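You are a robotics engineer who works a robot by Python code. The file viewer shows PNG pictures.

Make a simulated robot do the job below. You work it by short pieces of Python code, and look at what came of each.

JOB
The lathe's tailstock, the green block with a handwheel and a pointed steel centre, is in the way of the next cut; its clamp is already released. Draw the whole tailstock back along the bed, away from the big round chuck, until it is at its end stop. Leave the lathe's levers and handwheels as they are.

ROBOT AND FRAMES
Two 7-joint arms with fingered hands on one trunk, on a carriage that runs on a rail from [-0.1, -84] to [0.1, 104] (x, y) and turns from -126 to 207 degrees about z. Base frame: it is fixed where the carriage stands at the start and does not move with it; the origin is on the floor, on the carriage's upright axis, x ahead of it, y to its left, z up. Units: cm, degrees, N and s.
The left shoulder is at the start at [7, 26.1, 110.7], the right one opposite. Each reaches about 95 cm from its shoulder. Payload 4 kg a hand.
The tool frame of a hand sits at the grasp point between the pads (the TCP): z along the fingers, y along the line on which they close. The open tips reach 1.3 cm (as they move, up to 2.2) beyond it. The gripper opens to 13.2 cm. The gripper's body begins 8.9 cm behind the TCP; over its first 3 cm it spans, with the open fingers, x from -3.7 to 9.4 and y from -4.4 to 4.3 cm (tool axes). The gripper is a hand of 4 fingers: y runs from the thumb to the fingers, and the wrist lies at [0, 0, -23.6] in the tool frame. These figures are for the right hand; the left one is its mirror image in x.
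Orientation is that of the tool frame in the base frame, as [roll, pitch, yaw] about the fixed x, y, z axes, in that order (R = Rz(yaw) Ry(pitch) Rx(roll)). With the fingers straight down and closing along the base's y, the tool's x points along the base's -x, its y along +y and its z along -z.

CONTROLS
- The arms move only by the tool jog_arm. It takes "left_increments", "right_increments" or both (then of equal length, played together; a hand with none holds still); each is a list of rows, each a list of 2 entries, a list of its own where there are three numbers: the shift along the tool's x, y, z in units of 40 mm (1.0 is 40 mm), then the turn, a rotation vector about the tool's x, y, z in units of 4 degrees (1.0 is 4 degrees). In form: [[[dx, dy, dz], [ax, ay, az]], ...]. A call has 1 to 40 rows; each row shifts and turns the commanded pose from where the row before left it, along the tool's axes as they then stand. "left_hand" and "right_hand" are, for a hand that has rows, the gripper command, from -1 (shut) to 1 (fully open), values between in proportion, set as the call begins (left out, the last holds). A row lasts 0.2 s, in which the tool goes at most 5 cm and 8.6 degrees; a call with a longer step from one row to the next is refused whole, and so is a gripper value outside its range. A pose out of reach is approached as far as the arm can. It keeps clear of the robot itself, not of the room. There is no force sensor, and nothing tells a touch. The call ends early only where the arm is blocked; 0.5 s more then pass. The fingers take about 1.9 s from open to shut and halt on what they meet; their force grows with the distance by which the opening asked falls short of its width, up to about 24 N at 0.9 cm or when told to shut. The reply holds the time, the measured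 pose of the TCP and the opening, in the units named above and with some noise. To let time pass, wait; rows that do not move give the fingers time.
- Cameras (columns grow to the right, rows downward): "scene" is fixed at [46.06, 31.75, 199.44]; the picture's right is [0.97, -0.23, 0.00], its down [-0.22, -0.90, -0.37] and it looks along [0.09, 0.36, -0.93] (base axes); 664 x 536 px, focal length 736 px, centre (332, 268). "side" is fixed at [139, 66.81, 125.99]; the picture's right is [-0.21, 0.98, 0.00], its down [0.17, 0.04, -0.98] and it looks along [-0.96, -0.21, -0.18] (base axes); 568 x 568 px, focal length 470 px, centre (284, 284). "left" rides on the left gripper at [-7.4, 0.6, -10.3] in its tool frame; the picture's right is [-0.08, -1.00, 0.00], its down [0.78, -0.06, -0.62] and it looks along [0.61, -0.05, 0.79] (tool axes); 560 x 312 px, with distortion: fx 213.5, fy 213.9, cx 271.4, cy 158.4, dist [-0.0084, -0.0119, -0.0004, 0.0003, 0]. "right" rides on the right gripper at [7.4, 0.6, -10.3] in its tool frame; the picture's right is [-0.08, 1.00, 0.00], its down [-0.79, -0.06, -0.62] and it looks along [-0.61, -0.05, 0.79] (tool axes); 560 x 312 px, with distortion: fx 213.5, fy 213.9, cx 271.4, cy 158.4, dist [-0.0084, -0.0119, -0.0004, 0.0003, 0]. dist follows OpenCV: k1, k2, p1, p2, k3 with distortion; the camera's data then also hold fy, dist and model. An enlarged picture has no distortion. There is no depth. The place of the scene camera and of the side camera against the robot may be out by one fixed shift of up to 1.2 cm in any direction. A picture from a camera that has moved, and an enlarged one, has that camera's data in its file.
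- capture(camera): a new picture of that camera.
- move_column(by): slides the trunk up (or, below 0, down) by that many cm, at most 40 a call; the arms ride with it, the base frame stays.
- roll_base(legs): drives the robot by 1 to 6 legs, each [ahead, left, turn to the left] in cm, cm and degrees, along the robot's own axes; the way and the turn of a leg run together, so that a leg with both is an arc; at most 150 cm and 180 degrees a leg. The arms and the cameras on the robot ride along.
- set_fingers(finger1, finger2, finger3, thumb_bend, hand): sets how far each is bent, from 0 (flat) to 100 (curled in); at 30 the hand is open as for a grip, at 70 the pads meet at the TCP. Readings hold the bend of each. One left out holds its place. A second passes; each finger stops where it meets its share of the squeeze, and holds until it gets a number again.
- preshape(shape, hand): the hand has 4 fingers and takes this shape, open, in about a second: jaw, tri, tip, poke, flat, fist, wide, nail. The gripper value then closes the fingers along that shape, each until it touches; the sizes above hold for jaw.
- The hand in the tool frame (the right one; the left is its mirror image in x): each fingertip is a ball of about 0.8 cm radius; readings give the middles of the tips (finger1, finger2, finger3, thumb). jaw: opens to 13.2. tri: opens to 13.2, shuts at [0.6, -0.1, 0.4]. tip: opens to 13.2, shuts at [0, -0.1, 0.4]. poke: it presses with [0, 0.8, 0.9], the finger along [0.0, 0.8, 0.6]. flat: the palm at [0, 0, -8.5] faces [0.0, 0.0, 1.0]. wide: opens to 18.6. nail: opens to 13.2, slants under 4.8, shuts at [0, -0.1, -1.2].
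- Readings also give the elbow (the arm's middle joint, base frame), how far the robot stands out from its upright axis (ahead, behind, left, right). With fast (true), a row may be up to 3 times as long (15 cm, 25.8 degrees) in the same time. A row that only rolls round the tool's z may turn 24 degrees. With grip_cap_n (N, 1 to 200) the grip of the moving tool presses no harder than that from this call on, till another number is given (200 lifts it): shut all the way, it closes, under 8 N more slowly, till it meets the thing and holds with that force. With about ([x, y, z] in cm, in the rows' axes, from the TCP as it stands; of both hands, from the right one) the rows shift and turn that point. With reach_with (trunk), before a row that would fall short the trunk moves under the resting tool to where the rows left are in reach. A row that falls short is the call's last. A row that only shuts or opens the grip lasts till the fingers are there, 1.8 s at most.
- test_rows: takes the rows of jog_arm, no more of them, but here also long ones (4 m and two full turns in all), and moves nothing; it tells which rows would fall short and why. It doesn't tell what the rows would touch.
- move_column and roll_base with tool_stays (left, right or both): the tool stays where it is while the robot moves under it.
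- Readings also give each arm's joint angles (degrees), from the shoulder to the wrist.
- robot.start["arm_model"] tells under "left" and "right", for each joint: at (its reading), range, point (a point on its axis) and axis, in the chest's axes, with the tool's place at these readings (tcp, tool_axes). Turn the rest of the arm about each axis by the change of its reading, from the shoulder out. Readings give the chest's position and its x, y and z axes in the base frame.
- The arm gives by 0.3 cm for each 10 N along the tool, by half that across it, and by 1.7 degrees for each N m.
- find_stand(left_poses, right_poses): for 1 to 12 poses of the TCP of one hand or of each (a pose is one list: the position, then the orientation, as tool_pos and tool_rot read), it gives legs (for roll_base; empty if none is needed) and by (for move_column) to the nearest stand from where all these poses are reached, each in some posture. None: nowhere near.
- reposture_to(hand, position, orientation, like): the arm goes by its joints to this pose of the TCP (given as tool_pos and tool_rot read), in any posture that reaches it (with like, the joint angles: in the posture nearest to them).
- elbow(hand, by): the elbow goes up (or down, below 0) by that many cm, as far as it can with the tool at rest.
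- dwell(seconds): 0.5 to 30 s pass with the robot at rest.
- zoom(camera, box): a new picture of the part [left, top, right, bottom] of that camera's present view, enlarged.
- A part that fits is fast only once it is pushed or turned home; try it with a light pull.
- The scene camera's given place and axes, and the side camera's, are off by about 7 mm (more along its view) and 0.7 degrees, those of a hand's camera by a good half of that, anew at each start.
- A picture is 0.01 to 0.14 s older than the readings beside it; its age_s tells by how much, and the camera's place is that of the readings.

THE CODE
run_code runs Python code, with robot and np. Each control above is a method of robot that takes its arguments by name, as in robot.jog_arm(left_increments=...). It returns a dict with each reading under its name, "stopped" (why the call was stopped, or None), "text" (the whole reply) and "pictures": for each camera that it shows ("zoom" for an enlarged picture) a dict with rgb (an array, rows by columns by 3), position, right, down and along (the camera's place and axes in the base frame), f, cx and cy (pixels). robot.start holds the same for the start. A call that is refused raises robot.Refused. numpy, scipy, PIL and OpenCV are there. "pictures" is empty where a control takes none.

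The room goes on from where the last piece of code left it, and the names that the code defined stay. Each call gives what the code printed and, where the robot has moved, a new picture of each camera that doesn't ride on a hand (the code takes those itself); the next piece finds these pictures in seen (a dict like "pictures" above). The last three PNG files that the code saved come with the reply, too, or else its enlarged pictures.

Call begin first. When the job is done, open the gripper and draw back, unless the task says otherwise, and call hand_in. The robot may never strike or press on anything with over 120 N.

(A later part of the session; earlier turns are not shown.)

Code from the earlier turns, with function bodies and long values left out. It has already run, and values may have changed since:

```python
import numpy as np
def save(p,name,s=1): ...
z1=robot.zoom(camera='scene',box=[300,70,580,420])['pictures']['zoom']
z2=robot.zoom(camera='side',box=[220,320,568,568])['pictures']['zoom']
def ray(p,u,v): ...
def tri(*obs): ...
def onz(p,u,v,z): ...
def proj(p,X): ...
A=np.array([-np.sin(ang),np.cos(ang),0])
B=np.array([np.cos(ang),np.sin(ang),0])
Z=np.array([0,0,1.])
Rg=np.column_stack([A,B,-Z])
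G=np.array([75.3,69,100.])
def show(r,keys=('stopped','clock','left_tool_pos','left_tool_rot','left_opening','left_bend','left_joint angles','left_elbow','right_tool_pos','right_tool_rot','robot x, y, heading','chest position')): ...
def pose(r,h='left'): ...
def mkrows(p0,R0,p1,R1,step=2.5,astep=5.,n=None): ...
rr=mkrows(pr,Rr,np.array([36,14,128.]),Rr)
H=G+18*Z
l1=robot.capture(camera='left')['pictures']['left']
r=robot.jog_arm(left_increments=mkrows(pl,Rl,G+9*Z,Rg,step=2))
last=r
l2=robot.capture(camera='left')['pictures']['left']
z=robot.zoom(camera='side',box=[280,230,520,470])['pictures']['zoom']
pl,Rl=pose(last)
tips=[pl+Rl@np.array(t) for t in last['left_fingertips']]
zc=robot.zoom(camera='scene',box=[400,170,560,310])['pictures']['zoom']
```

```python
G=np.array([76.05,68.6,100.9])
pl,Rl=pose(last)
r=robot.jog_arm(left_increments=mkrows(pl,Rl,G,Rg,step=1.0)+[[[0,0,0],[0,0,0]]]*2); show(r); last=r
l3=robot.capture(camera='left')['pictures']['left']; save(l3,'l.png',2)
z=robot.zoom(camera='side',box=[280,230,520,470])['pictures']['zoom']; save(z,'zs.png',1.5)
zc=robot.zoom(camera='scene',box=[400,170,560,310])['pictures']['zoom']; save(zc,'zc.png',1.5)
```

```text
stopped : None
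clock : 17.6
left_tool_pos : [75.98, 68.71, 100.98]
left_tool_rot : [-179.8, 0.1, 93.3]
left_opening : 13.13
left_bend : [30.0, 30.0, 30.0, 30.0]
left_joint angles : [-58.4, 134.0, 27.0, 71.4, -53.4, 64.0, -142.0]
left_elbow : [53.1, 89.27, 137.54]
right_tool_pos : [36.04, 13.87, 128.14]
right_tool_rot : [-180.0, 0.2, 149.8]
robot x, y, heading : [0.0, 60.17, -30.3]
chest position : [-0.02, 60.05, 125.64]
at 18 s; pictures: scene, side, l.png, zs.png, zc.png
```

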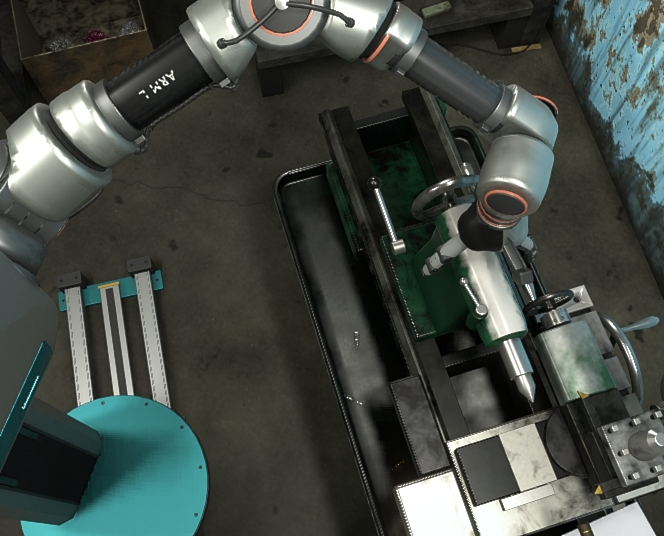

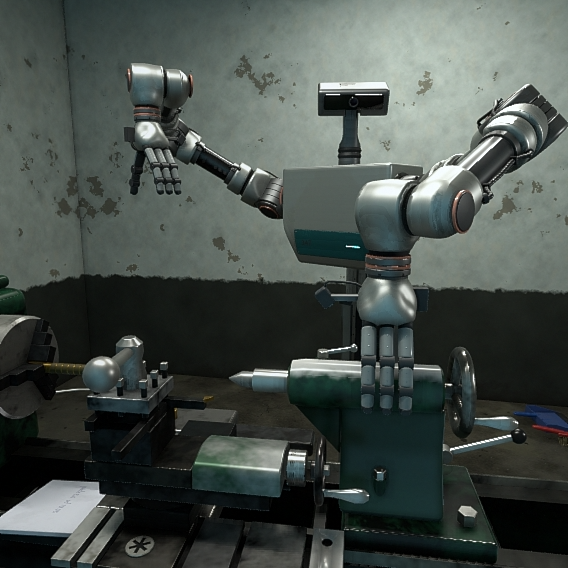

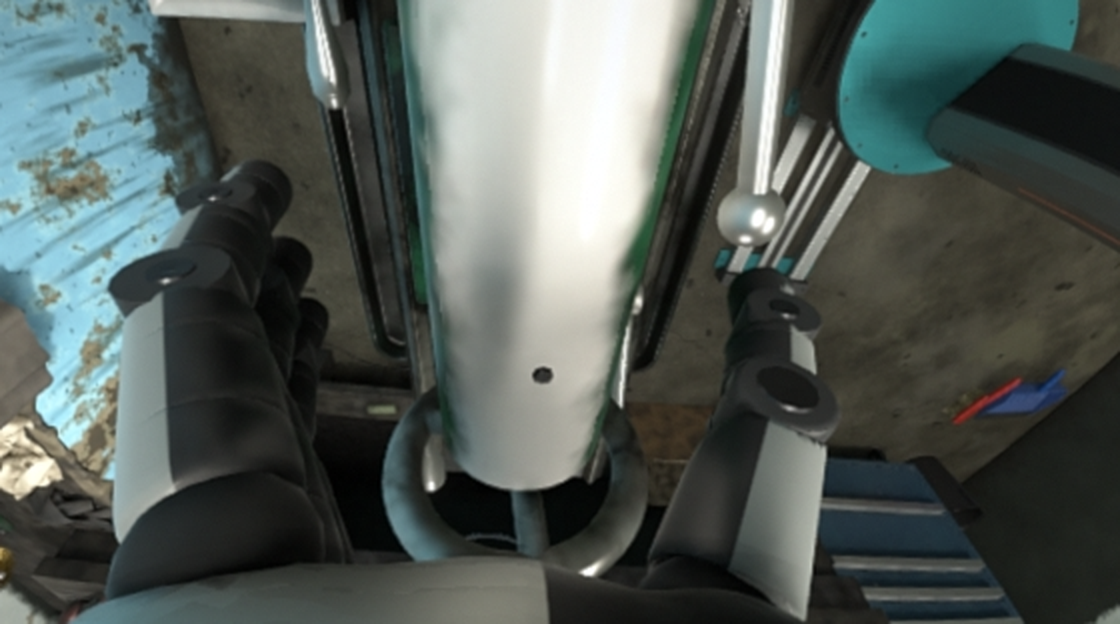

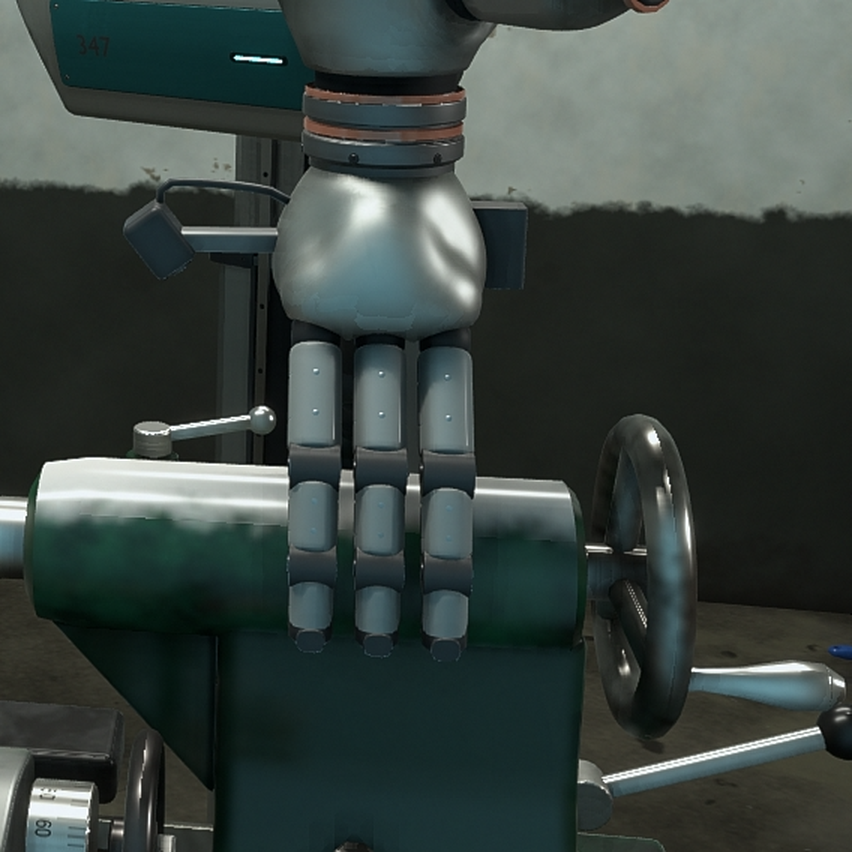

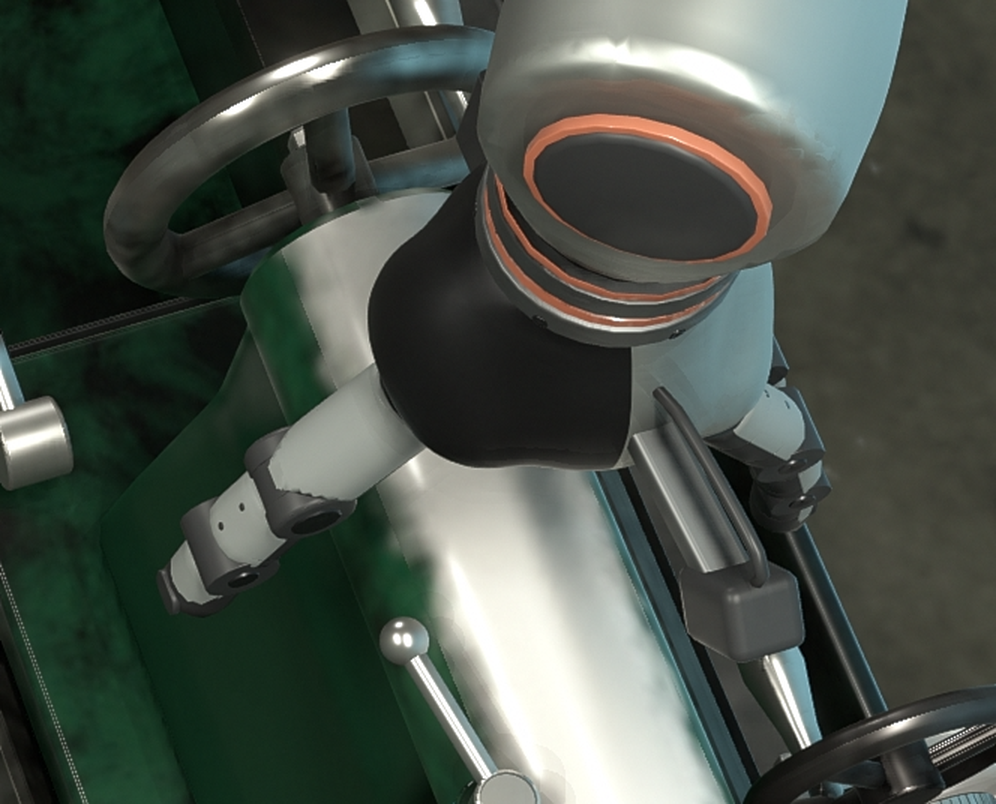

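```python
print('oil',tri((l1,266,80),(l2,266.3,116.3),(l3,271.3,187.5)))
print('ball',tri((l1,305.5,31),(l2,326,51.5),(l3,375.5,108)))
ref_side=robot.zoom(camera='side',box=[220,320,568,568])['pictures']['zoom']
Z0=[[0,0,0],[0,0,0]]
r=robot.jog_arm(left_increments=[Z0]*10,left_hand=-1); show(r); print(r['left_fingertips']); last=r
l4=robot.capture(camera='left')['pictures']['left']; save(l4,'l.png',2)
z=robot.zoom(camera='side',box=[280,230,520,470])['pictures']['zoom']; save(z,'zs.png',1.5)
```

```text
oil (array([ 75.8 ,  69.72, 103.04]), [0.09, 0.14, 0.05])
ball (array([ 72.54,  64.15, 103.82]), [0.06, 0.17, 0.11])
stopped : None
clock : 22.5
left_tool_pos : [76.0, 68.72, 100.97]
left_tool_rot : [-179.9, 0.1, 93.3]
left_opening : 5.91
left_bend : [54.0, 54.0, 54.0, 50.0]
left_joint angles : [-58.3, 134.0, 27.0, 71.5, -53.5, 63.9, -142.0]
left_elbow : [53.1, 89.27, 137.54]
right_tool_pos : [36.06, 13.87, 128.14]
right_tool_rot : [-180.0, 0.2, 149.8]
robot x, y, heading : [0.0, 60.17, -30.3]
chest position : [0.0, 60.06, 125.64]
[[-2.28, 3.49, 0.57], [-0.03, 3.53, 0.53], [2.32, 3.48, 0.6], [0.02, -4.18, 0.2]]
at 23 s; pictures: scene, side, l.png, zs.png
```

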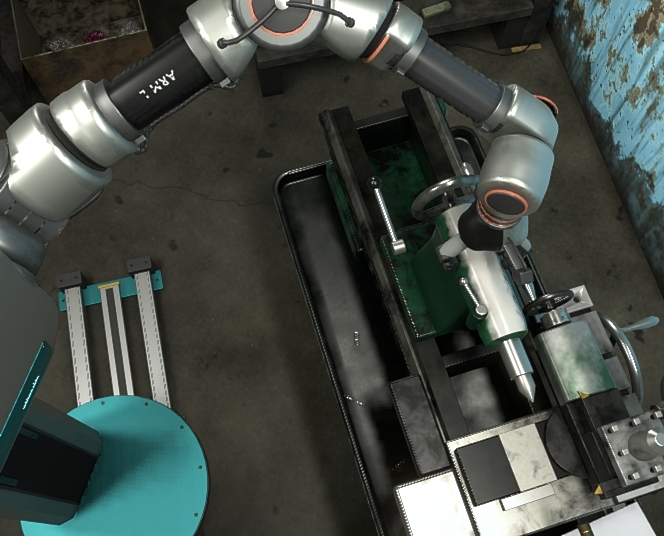

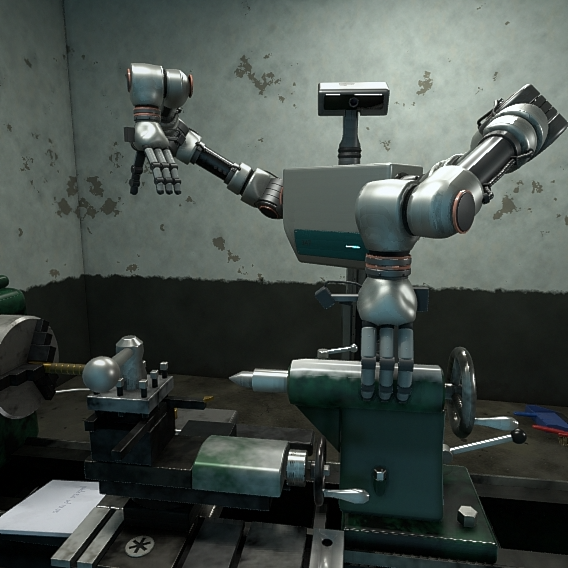

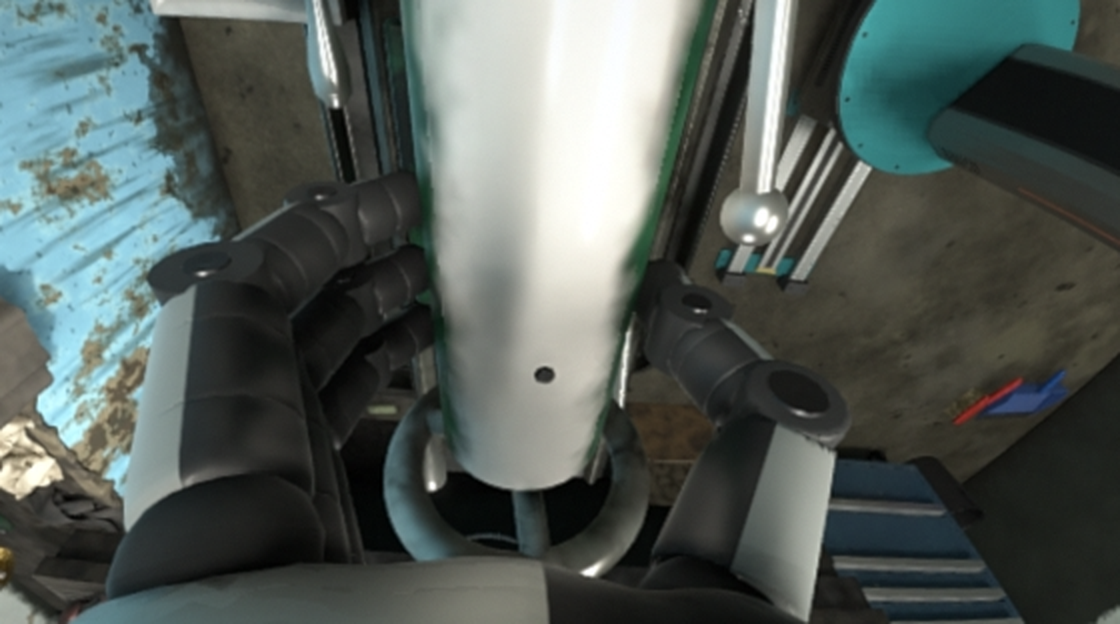

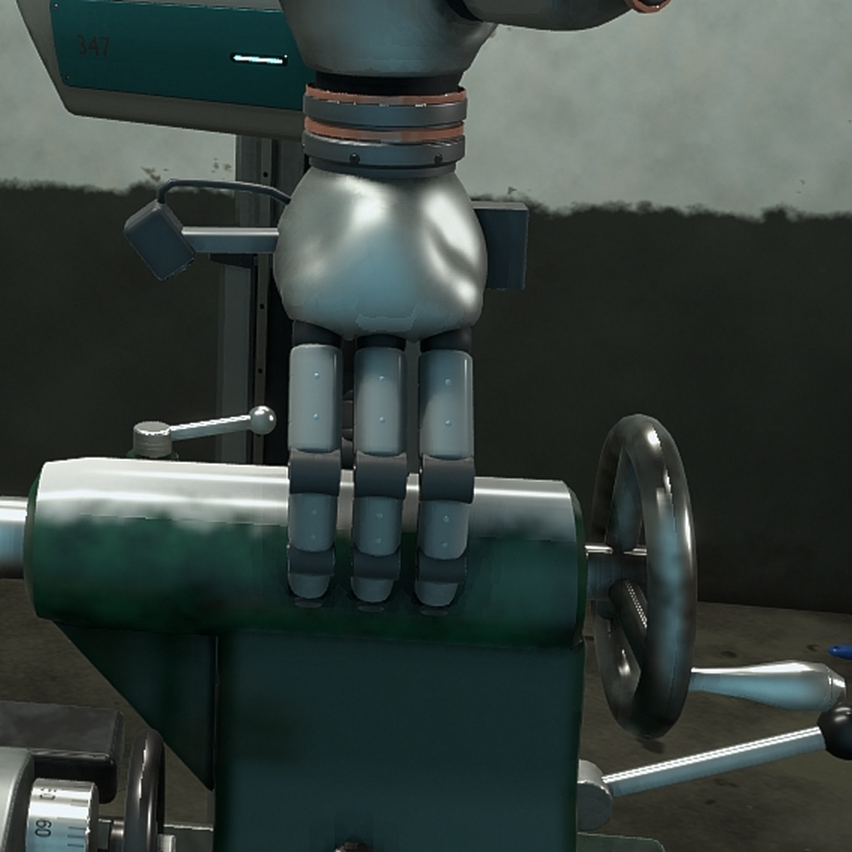

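```python
import cv2
r=robot.jog_arm(left_increments=[Z0]*4,left_hand=0.5); 
pl,Rl=pose(r)
G=np.array([75.8,68.6,99.9])
r=robot.jog_arm(left_increments=mkrows(pl,Rl,G,Rg,n=3)+[Z0]); show(r,('left_tool_pos','left_tool_rot','left_opening'))
r=robot.jog_arm(left_increments=[Z0]*8,left_hand=-1); show(r,('left_tool_pos','left_tool_rot','left_opening','left_fingertips'))
P0,R0=pose(r)
def spot(l,guess,win=25):
    g=cv2.GaussianBlur(cv2.cvtColor(np.asarray(l['rgb']).astype('uint8'),cv2.COLOR_RGB2GRAY),(0,0),2).astype(float)
    u,v=int(guess[0]),int(guess[1]); s=g[v-win:v+win,u-12:u+12]; j,i=np.unravel_index(s.argmin(),s.shape); return (u-12+i,v-win+j)
l5=robot.capture(camera='left')['pictures']['left']; oil0=spot(l5,(268,200)); print('oil px',oil0)
cmd=0
def pull(d,step=0.3):
    global cmd,last
    n=int(np.ceil(abs(d)/step)); _,Rl=pose(last)
    v=Rl.T@A*d/n/4
    r=robot.jog_arm(left_increments=[[[float(x) for x in v],[0,0,0]]]*n+[Z0]); cmd+=d; last=r
    p,R=pose(r); dp=p-P0
    l=robot.capture(camera='left')['pictures']['left']; o=spot(l,(oil0[0],oil0[1]-10),30)
    print('cmd %.2f along %.2f across %.2f up %.2f'%(cmd,dp@A,dp@B,dp[2]),r['left_tool_rot'],r['left_opening'],'oil px',o,r['stopped'],r['left_fingertips'])
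    return l
last=r
l=pull(1.5); save(l,'l.png',2)
z=robot.zoom(camera='side',box=[280,230,520,470])['pictures']['zoom']; save(z,'zs.png',1.5)
```

```text
left_tool_pos : [75.8, 68.68, 99.93]
left_tool_rot : [179.7, 0.2, 94.0]
left_opening : 9.87
left_tool_pos : [75.87, 68.52, 100.0]
left_tool_rot : [179.5, 0.2, 93.9]
left_opening : 5.94
left_fingertips : [[-2.31, 3.6, 0.53], [0.01, 3.62, 0.5], [2.37, 3.61, 0.52], [-0.01, -3.99, 0.3]]
oil px (np.int64(268), np.int64(203))
cmd 1.50 along 0.44 across 0.01 up -0.20 [179.5, 0.6, 93.9] 5.94 oil px (np.int64(268), np.int64(201)) None [[-2.31, 3.6, 0.53], [0.01, 3.62, 0.5], [2.37, 3.61, 0.52], [-0.01, -3.99, 0.3]]
at 31 s; pictures: scene, side, l.png, zs.png
```

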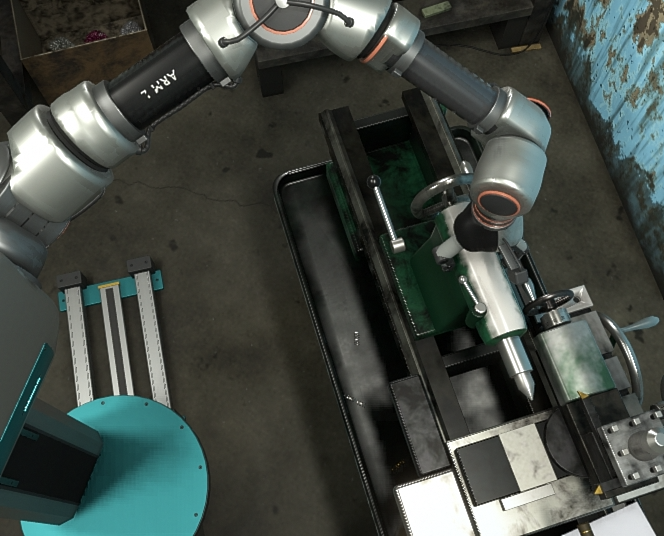

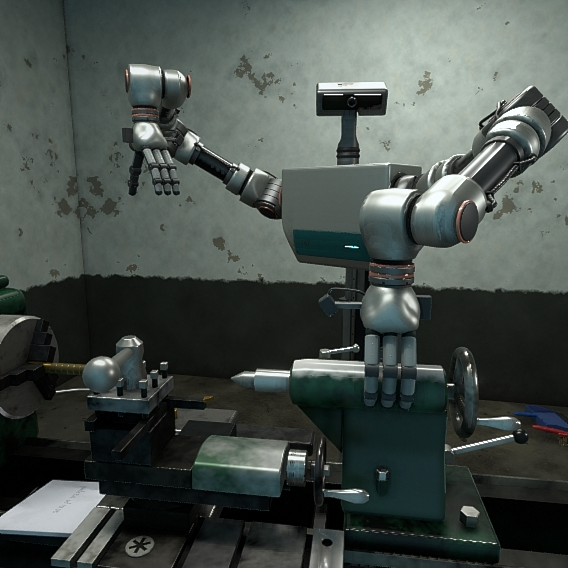

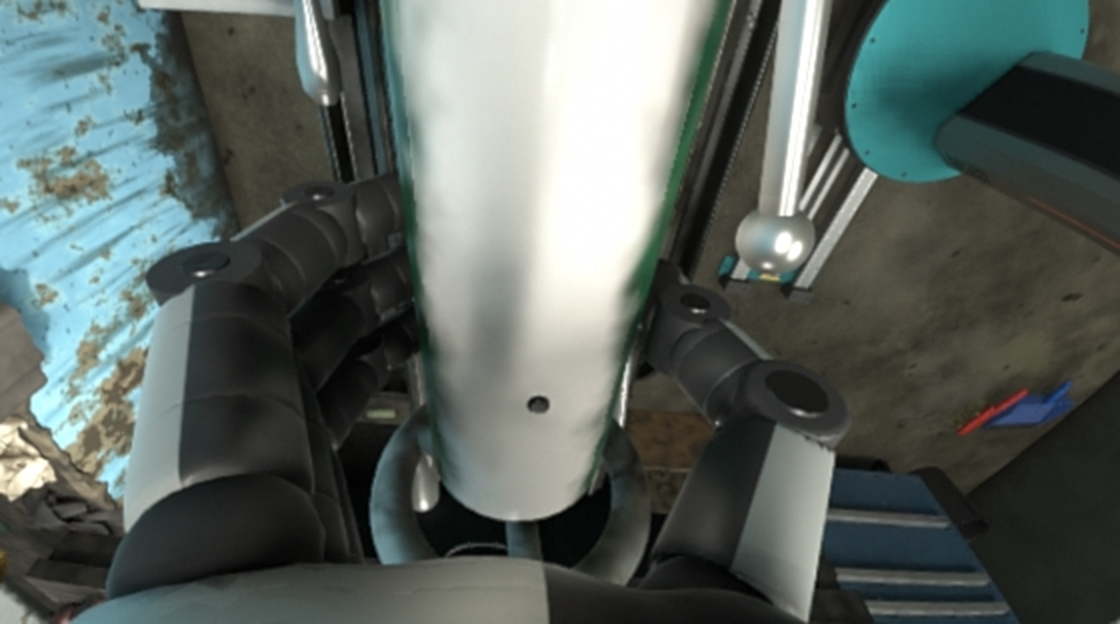

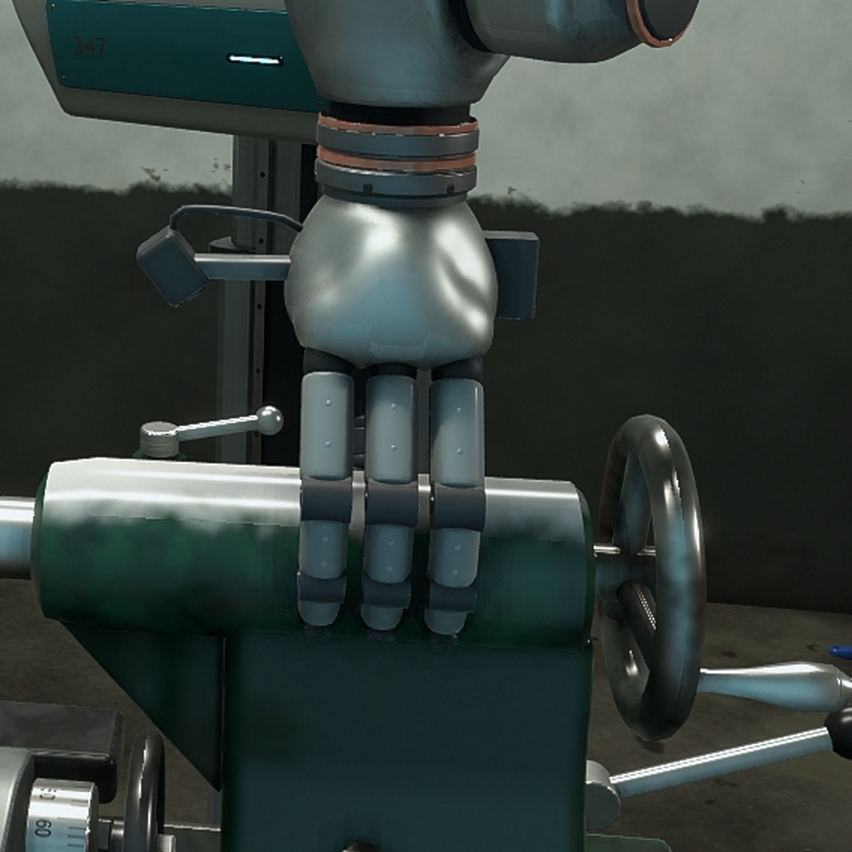

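```python
for d in (1.0,1.5):
    l=pull(d)
show(last)
save(l,'l.png',2)
z=robot.zoom(camera='side',box=[280,230,520,470])['pictures']['zoom']; save(z,'zs.png',1.5)
```

```text
cmd 2.50 along 1.29 across -0.10 up -0.13 [179.5, 0.6, 93.9] 5.9 oil px (np.int64(269), np.int64(197)) None [[-2.31, 3.6, 0.53], [0.01, 3.62, 0.5], [2.37, 3.61, 0.52], [-0.01, -3.99, 0.3]]
cmd 4.00 along 2.97 across 0.06 up -0.18 [179.5, 0.5, 93.9] 5.87 oil px (np.int64(269), np.int64(195)) None [[-2.32, 3.47, 0.48], [0.05, 3.43, 0.46], [2.37, 3.61, 0.52], [-0.01, -3.99, 0.3]]
stopped : None
clock : 33.7
left_tool_pos : [75.74, 71.49, 99.82]
left_tool_rot : [179.5, 0.5, 93.9]
left_opening : 5.87
left_bend : [53.0, 53.0, 53.0, 51.0]
left_joint angles : [-56.7, 129.4, 26.0, 74.5, -56.7, 62.3, -142.1]
left_elbow : [52.39, 92.11, 136.87]
right_tool_pos : [36.18, 13.66, 127.98]
right_tool_rot : [179.9, -0.2, 149.8]
robot x, y, heading : [0.0, 60.17, -30.3]
chest position : [0.24, 59.84, 125.69]
at 34 s; pictures: scene, side, l.png, zs.png
```

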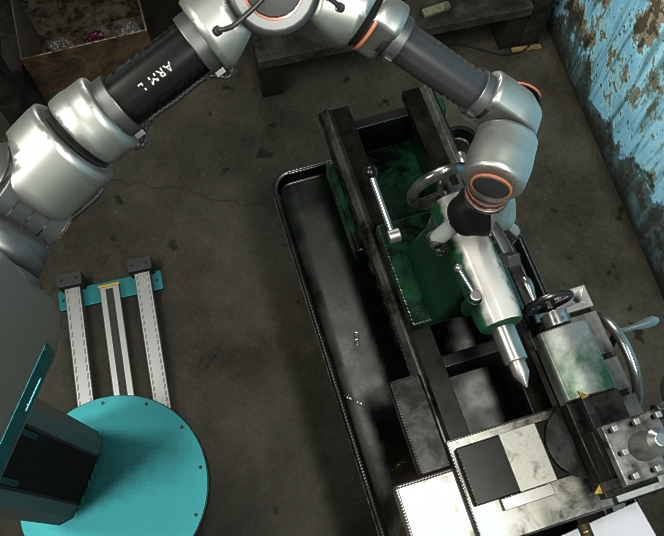

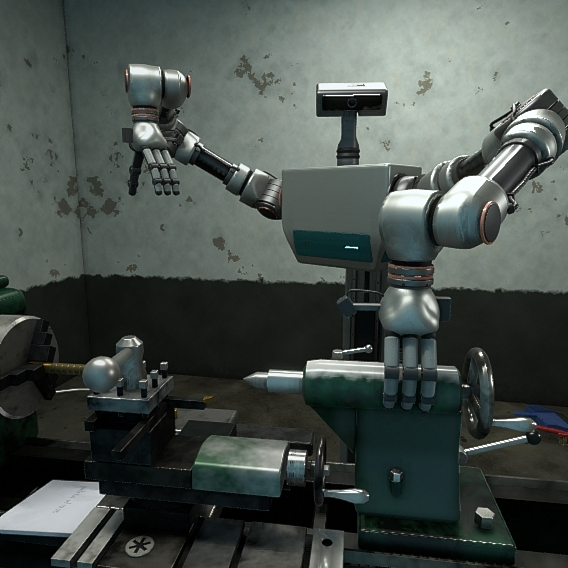

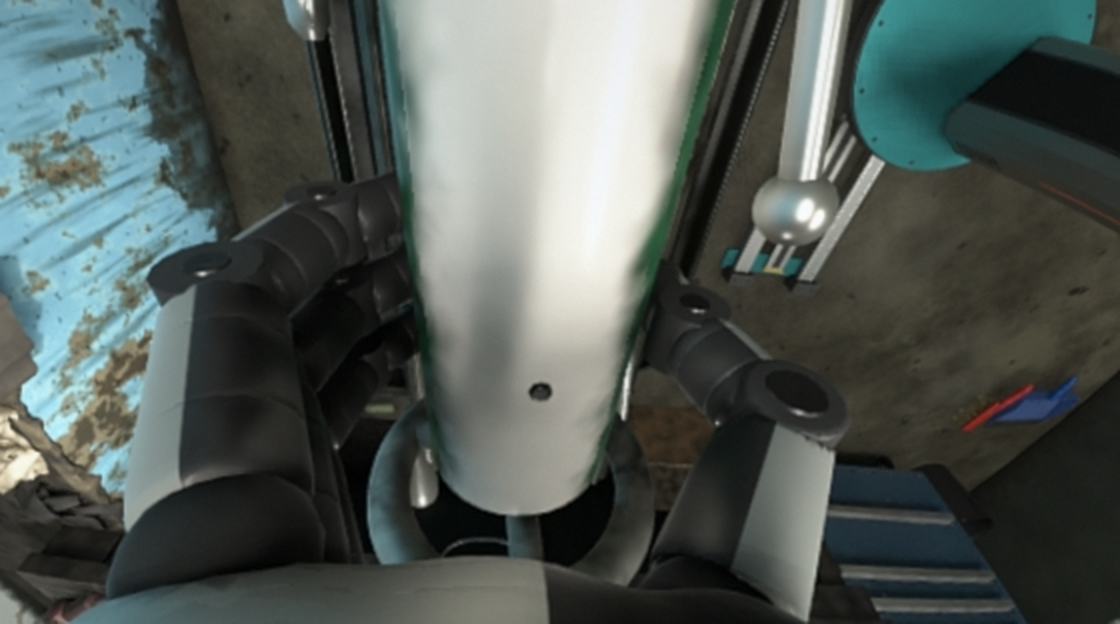

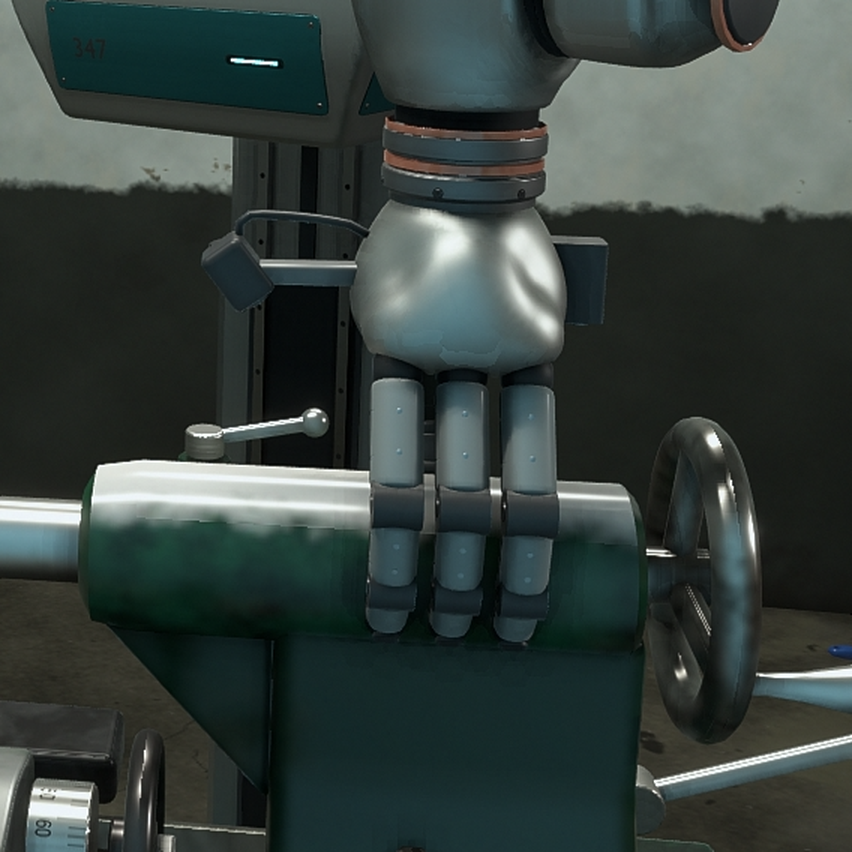

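```python
T0=np.array([76.91,44.91,100.13])
def tipside():
    z=robot.zoom(camera='side',box=[215,340,455,420])['pictures']['zoom']; return z
def slip(l,o):
    # along-tool-x place of the oil hole, top of barrel at z=103.04
    X=onz(l,o[0],o[1],103.04); p,_=pose(last); return (X-p)@A, (X-np.array([75.8,69.72,103.04]))@A
print('before',slip(l,(269,195.5)))
l=pull(3.0,step=0.6); o=spot(l,(269,185),30); print(slip(l,o))
save(l,'l.png',2)
z=robot.zoom(camera='side',box=[280,230,520,470])['pictures']['zoom']; save(z,'zs.png',1.5)
```

```text
before (np.float64(0.5682473300088287), np.float64(2.3385220704986245))
cmd 7.00 along 5.97 across 0.16 up -0.48 [179.5, 0.5, 93.9] 5.8 oil px (np.int64(271), np.int64(173)) None [[-2.32, 3.47, 0.48], [0.05, 3.43, 0.46], [2.35, 3.53, 0.48], [-0.01, -3.99, 0.3]]
(np.float64(-1.1739703242140105), np.float64(3.5960357483182372))
at 35 s; pictures: scene, side, l.png, zs.png
```

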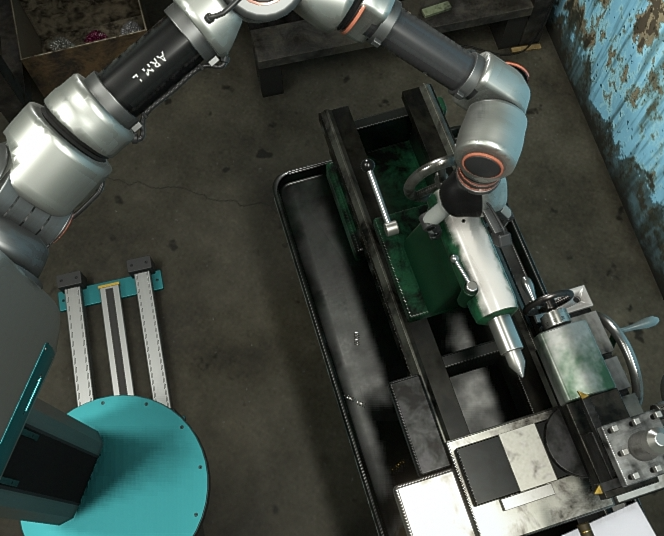

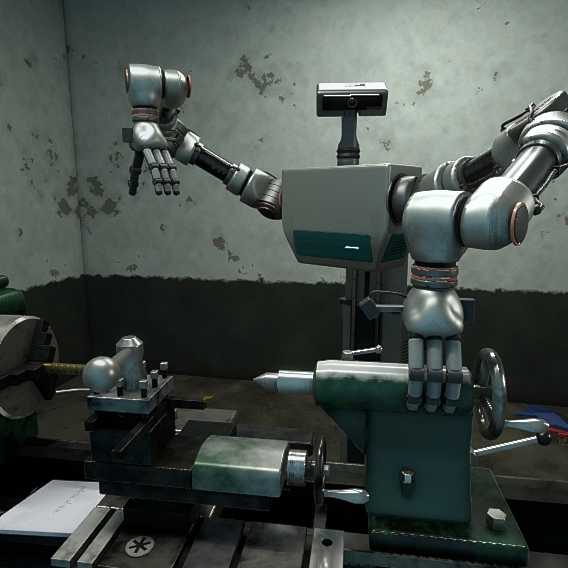

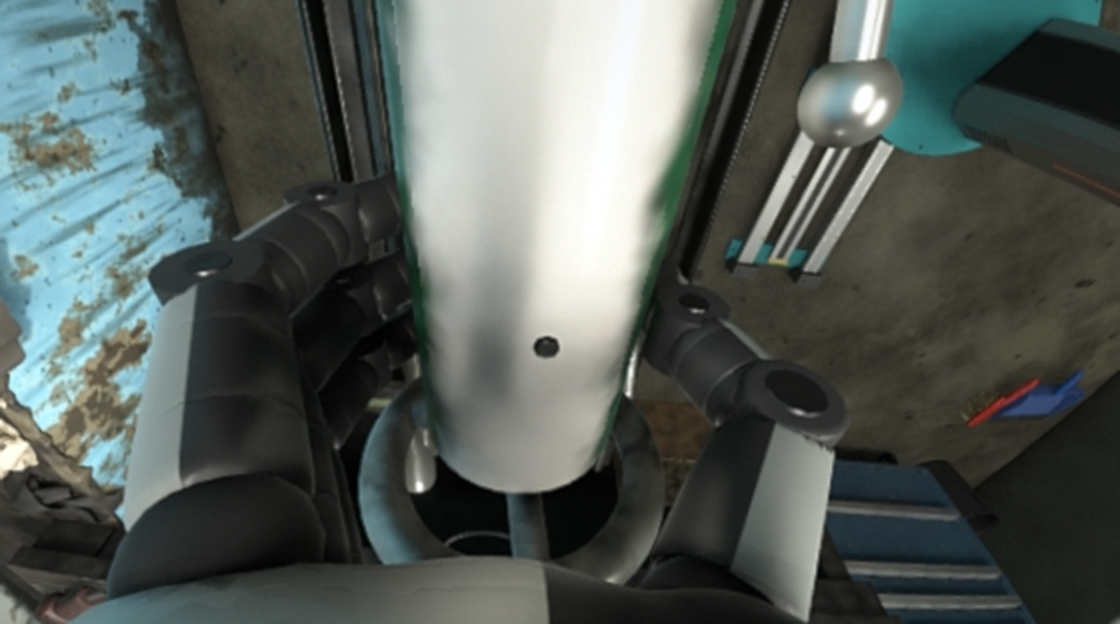

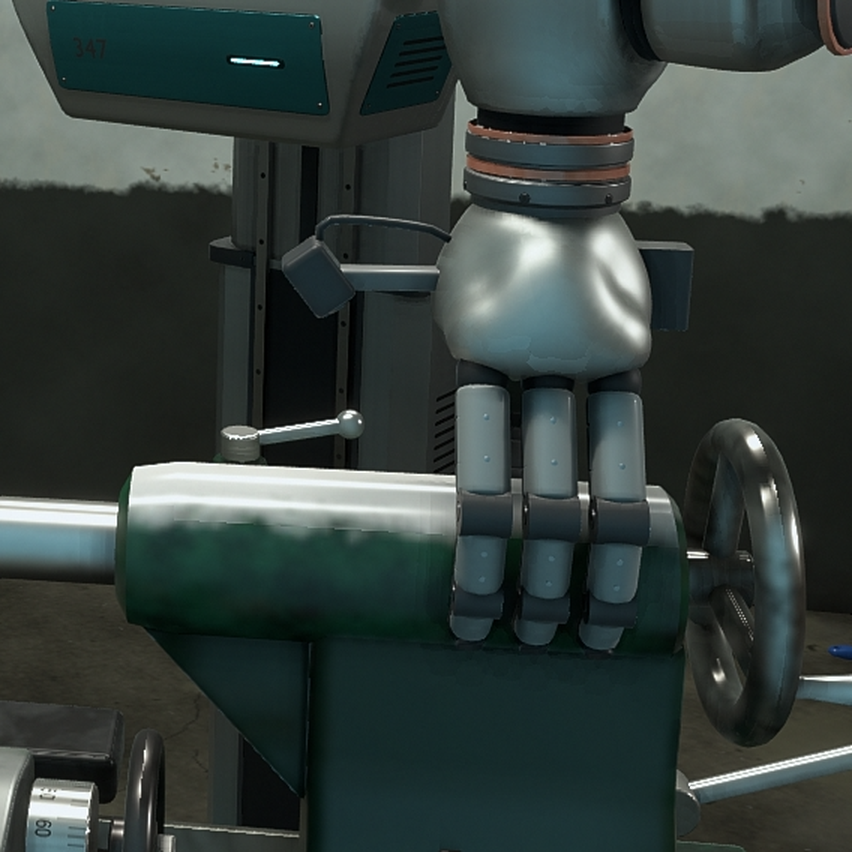

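```python
def regrip(s_ts,off=-0.9,unload=0.9):
    global last,P0,cmd
    _,Rl=pose(last)
    v=Rl.T@A*(-unload)/3/4
    r=robot.jog_arm(left_increments=[[[float(x) for x in v],[0,0,0]]]*3)
    r=robot.jog_arm(left_increments=[Z0]*4,left_hand=0.45)
    pl,Rl=pose(r)
    tgt=G+A*(s_ts+off)
    r=robot.jog_arm(left_increments=mkrows(pl,Rl,tgt,Rg,step=0.7)+[Z0]*2); show(r,('left_tool_pos','left_tool_rot','left_opening'))
    r=robot.jog_arm(left_increments=[Z0]*6,left_hand=-1); show(r,('left_tool_pos','left_tool_rot','left_opening','left_fingertips'))
    last=r; P0,_=pose(r); cmd=0
def look():
    l=robot.capture(camera='left')['pictures']['left']; o=spot(l,(269,195),32); rel,s=slip(l,o)
    print('  oil px',tuple(int(x) for x in o),'rel %.2f tailstock travel %.2f'%(rel,s)); return l,rel,s
def pull(d,step=0.1):
    global cmd,last
    n=int(np.ceil(abs(d)/step-1e-6)); _,Rl=pose(last)
    v=Rl.T@A*d/n/4
    r=robot.jog_arm(left_increments=[[[float(x) for x in v],[0,0,0]]]*n); cmd+=d; last=r
    p,R=pose(r); dp=p-P0
    print('cmd %.2f along %.2f lag %.2f across %.2f up %.2f'%(cmd,dp@A,cmd-dp@A,(p-G)@B,p[2]-G[2]),r['left_tool_rot'],r['left_opening'],r['stopped'])
    return look()
regrip(3.6)
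l,rel,s=look()
l,rel,s=pull(2.0)
l,rel,s=pull(2.0)
save(l,'l.png',2)
z=robot.zoom(camera='side',box=[300,230,540,470])['pictures']['zoom']; save(z,'zs.png',1.5)
```

```text
left_tool_pos : [75.68, 71.16, 99.95]
left_tool_rot : [-179.9, 0.0, 94.0]
left_opening : 9.27
left_tool_pos : [75.77, 71.26, 99.87]
left_tool_rot : [180.0, 0.1, 94.0]
left_opening : 5.91
left_fingertips : [[-2.34, 3.67, 0.48], [0.03, 3.57, 0.43], [2.31, 3.64, 0.53], [-0.01, -4.18, 0.31]]
  oil px (267, 215) rel 1.92 tailstock travel 3.45
cmd 2.00 along 1.16 lag 0.84 across 0.11 up -0.03 [179.8, 0.1, 93.8] 5.9 None
  oil px (268, 212) rel 1.66 tailstock travel 4.37
cmd 4.00 along 3.13 lag 0.87 across 0.07 up -0.13 [179.8, 0.0, 93.8] 5.9 None
  oil px (268, 210) rel 1.64 tailstock travel 6.31
at 52 s; pictures: scene, side, l.png, zs.png
```

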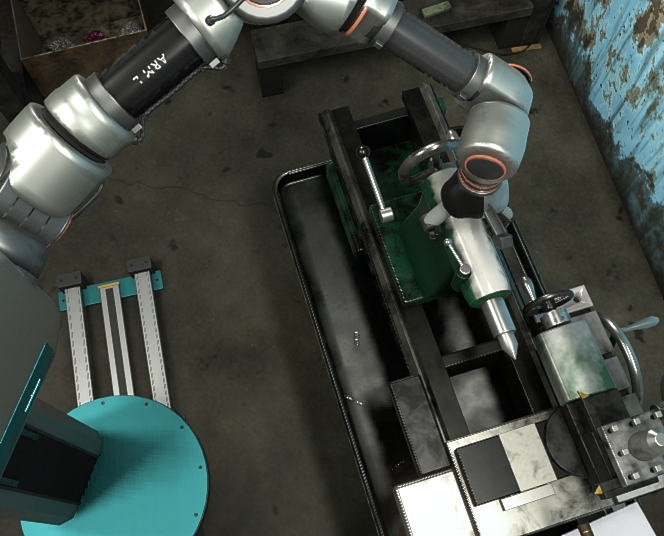

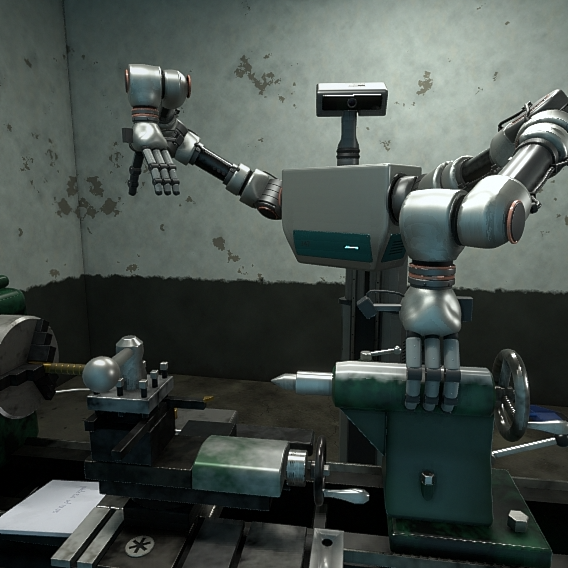

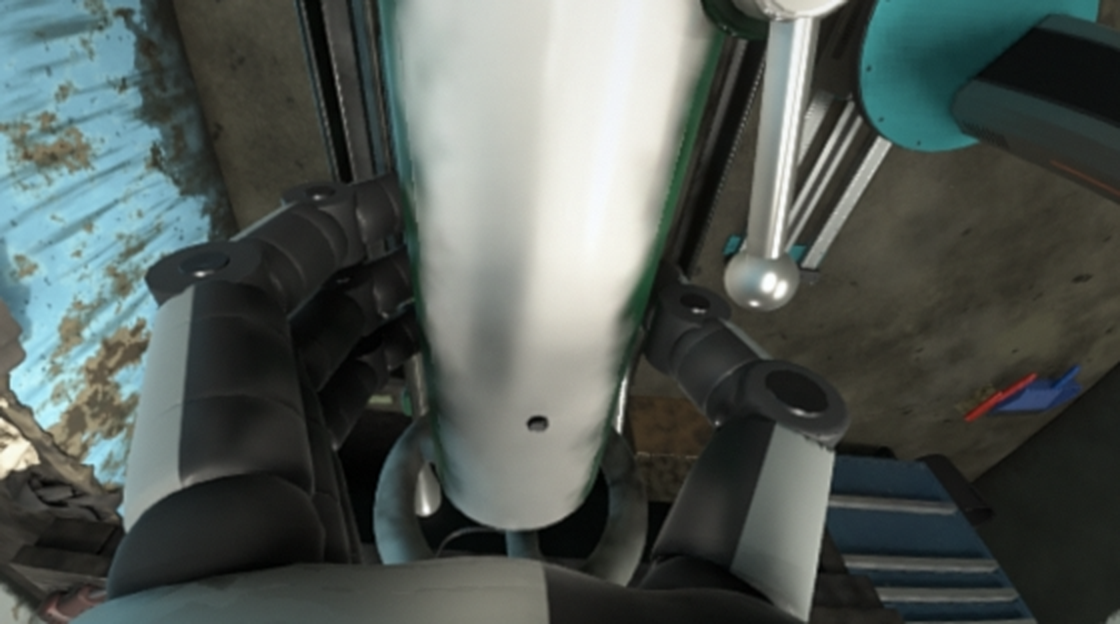

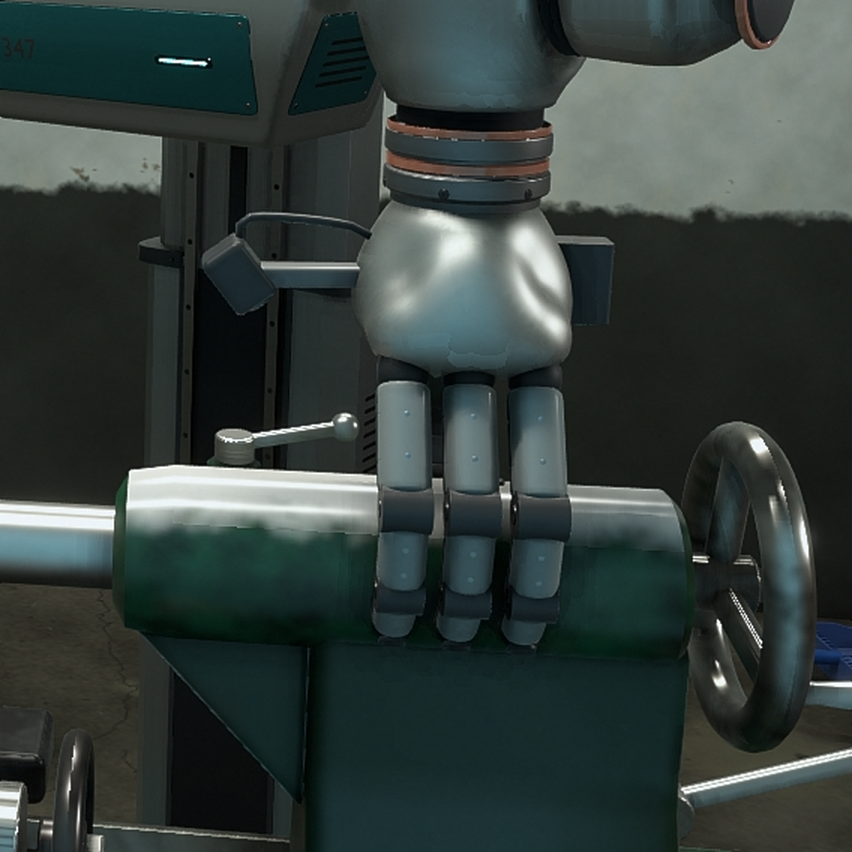

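```python
def goon(n,d=2.0):
    global l,rel,s
    for i in range(n):
        sp=s
        l,rel,s=pull(d)
        if s-sp<0.6*d or rel<-0.3 or last['stopped']: print('halt'); break
goon(5)
show(last,('left_joint angles','left_elbow','clock'))
save(l,'l.png',2)
z=robot.zoom(camera='side',box=[300,230,568,498])['pictures']['zoom']; save(z,'zs.png',1.5)
```

```text
cmd 6.00 along 5.21 lag 0.79 across 0.15 up -0.12 [179.8, 0.0, 93.8] 5.91 None
  oil px (268, 208) rel 1.47 tailstock travel 8.22
cmd 8.00 along 7.16 lag 0.84 across 0.19 up -0.04 [179.7, 0.0, 93.8] 5.92 None
  oil px (268, 206) rel 1.32 tailstock travel 10.02
cmd 10.00 along 9.27 lag 0.73 across 0.26 up -0.24 [179.7, 0.0, 93.9] 5.92 None
  oil px (268, 204) rel 0.81 tailstock travel 11.62
cmd 12.00 along 11.10 lag 0.90 across 0.26 up -0.17 [179.7, 0.0, 93.8] 5.88 None
  oil px (269, 202) rel 0.84 tailstock travel 13.48
cmd 14.00 along 13.10 lag 0.90 across 0.12 up -0.09 [179.7, 0.0, 93.8] 5.88 None
  oil px (269, 200) rel 0.92 tailstock travel 15.56
left_joint angles : [-45.6, 115.2, 18.2, 76.1, -63.8, 66.3, -151.5]
left_elbow : [47.99, 100.64, 135.12]
clock : 73.5
at 73 s; pictures: scene, side, l.png, zs.png
```

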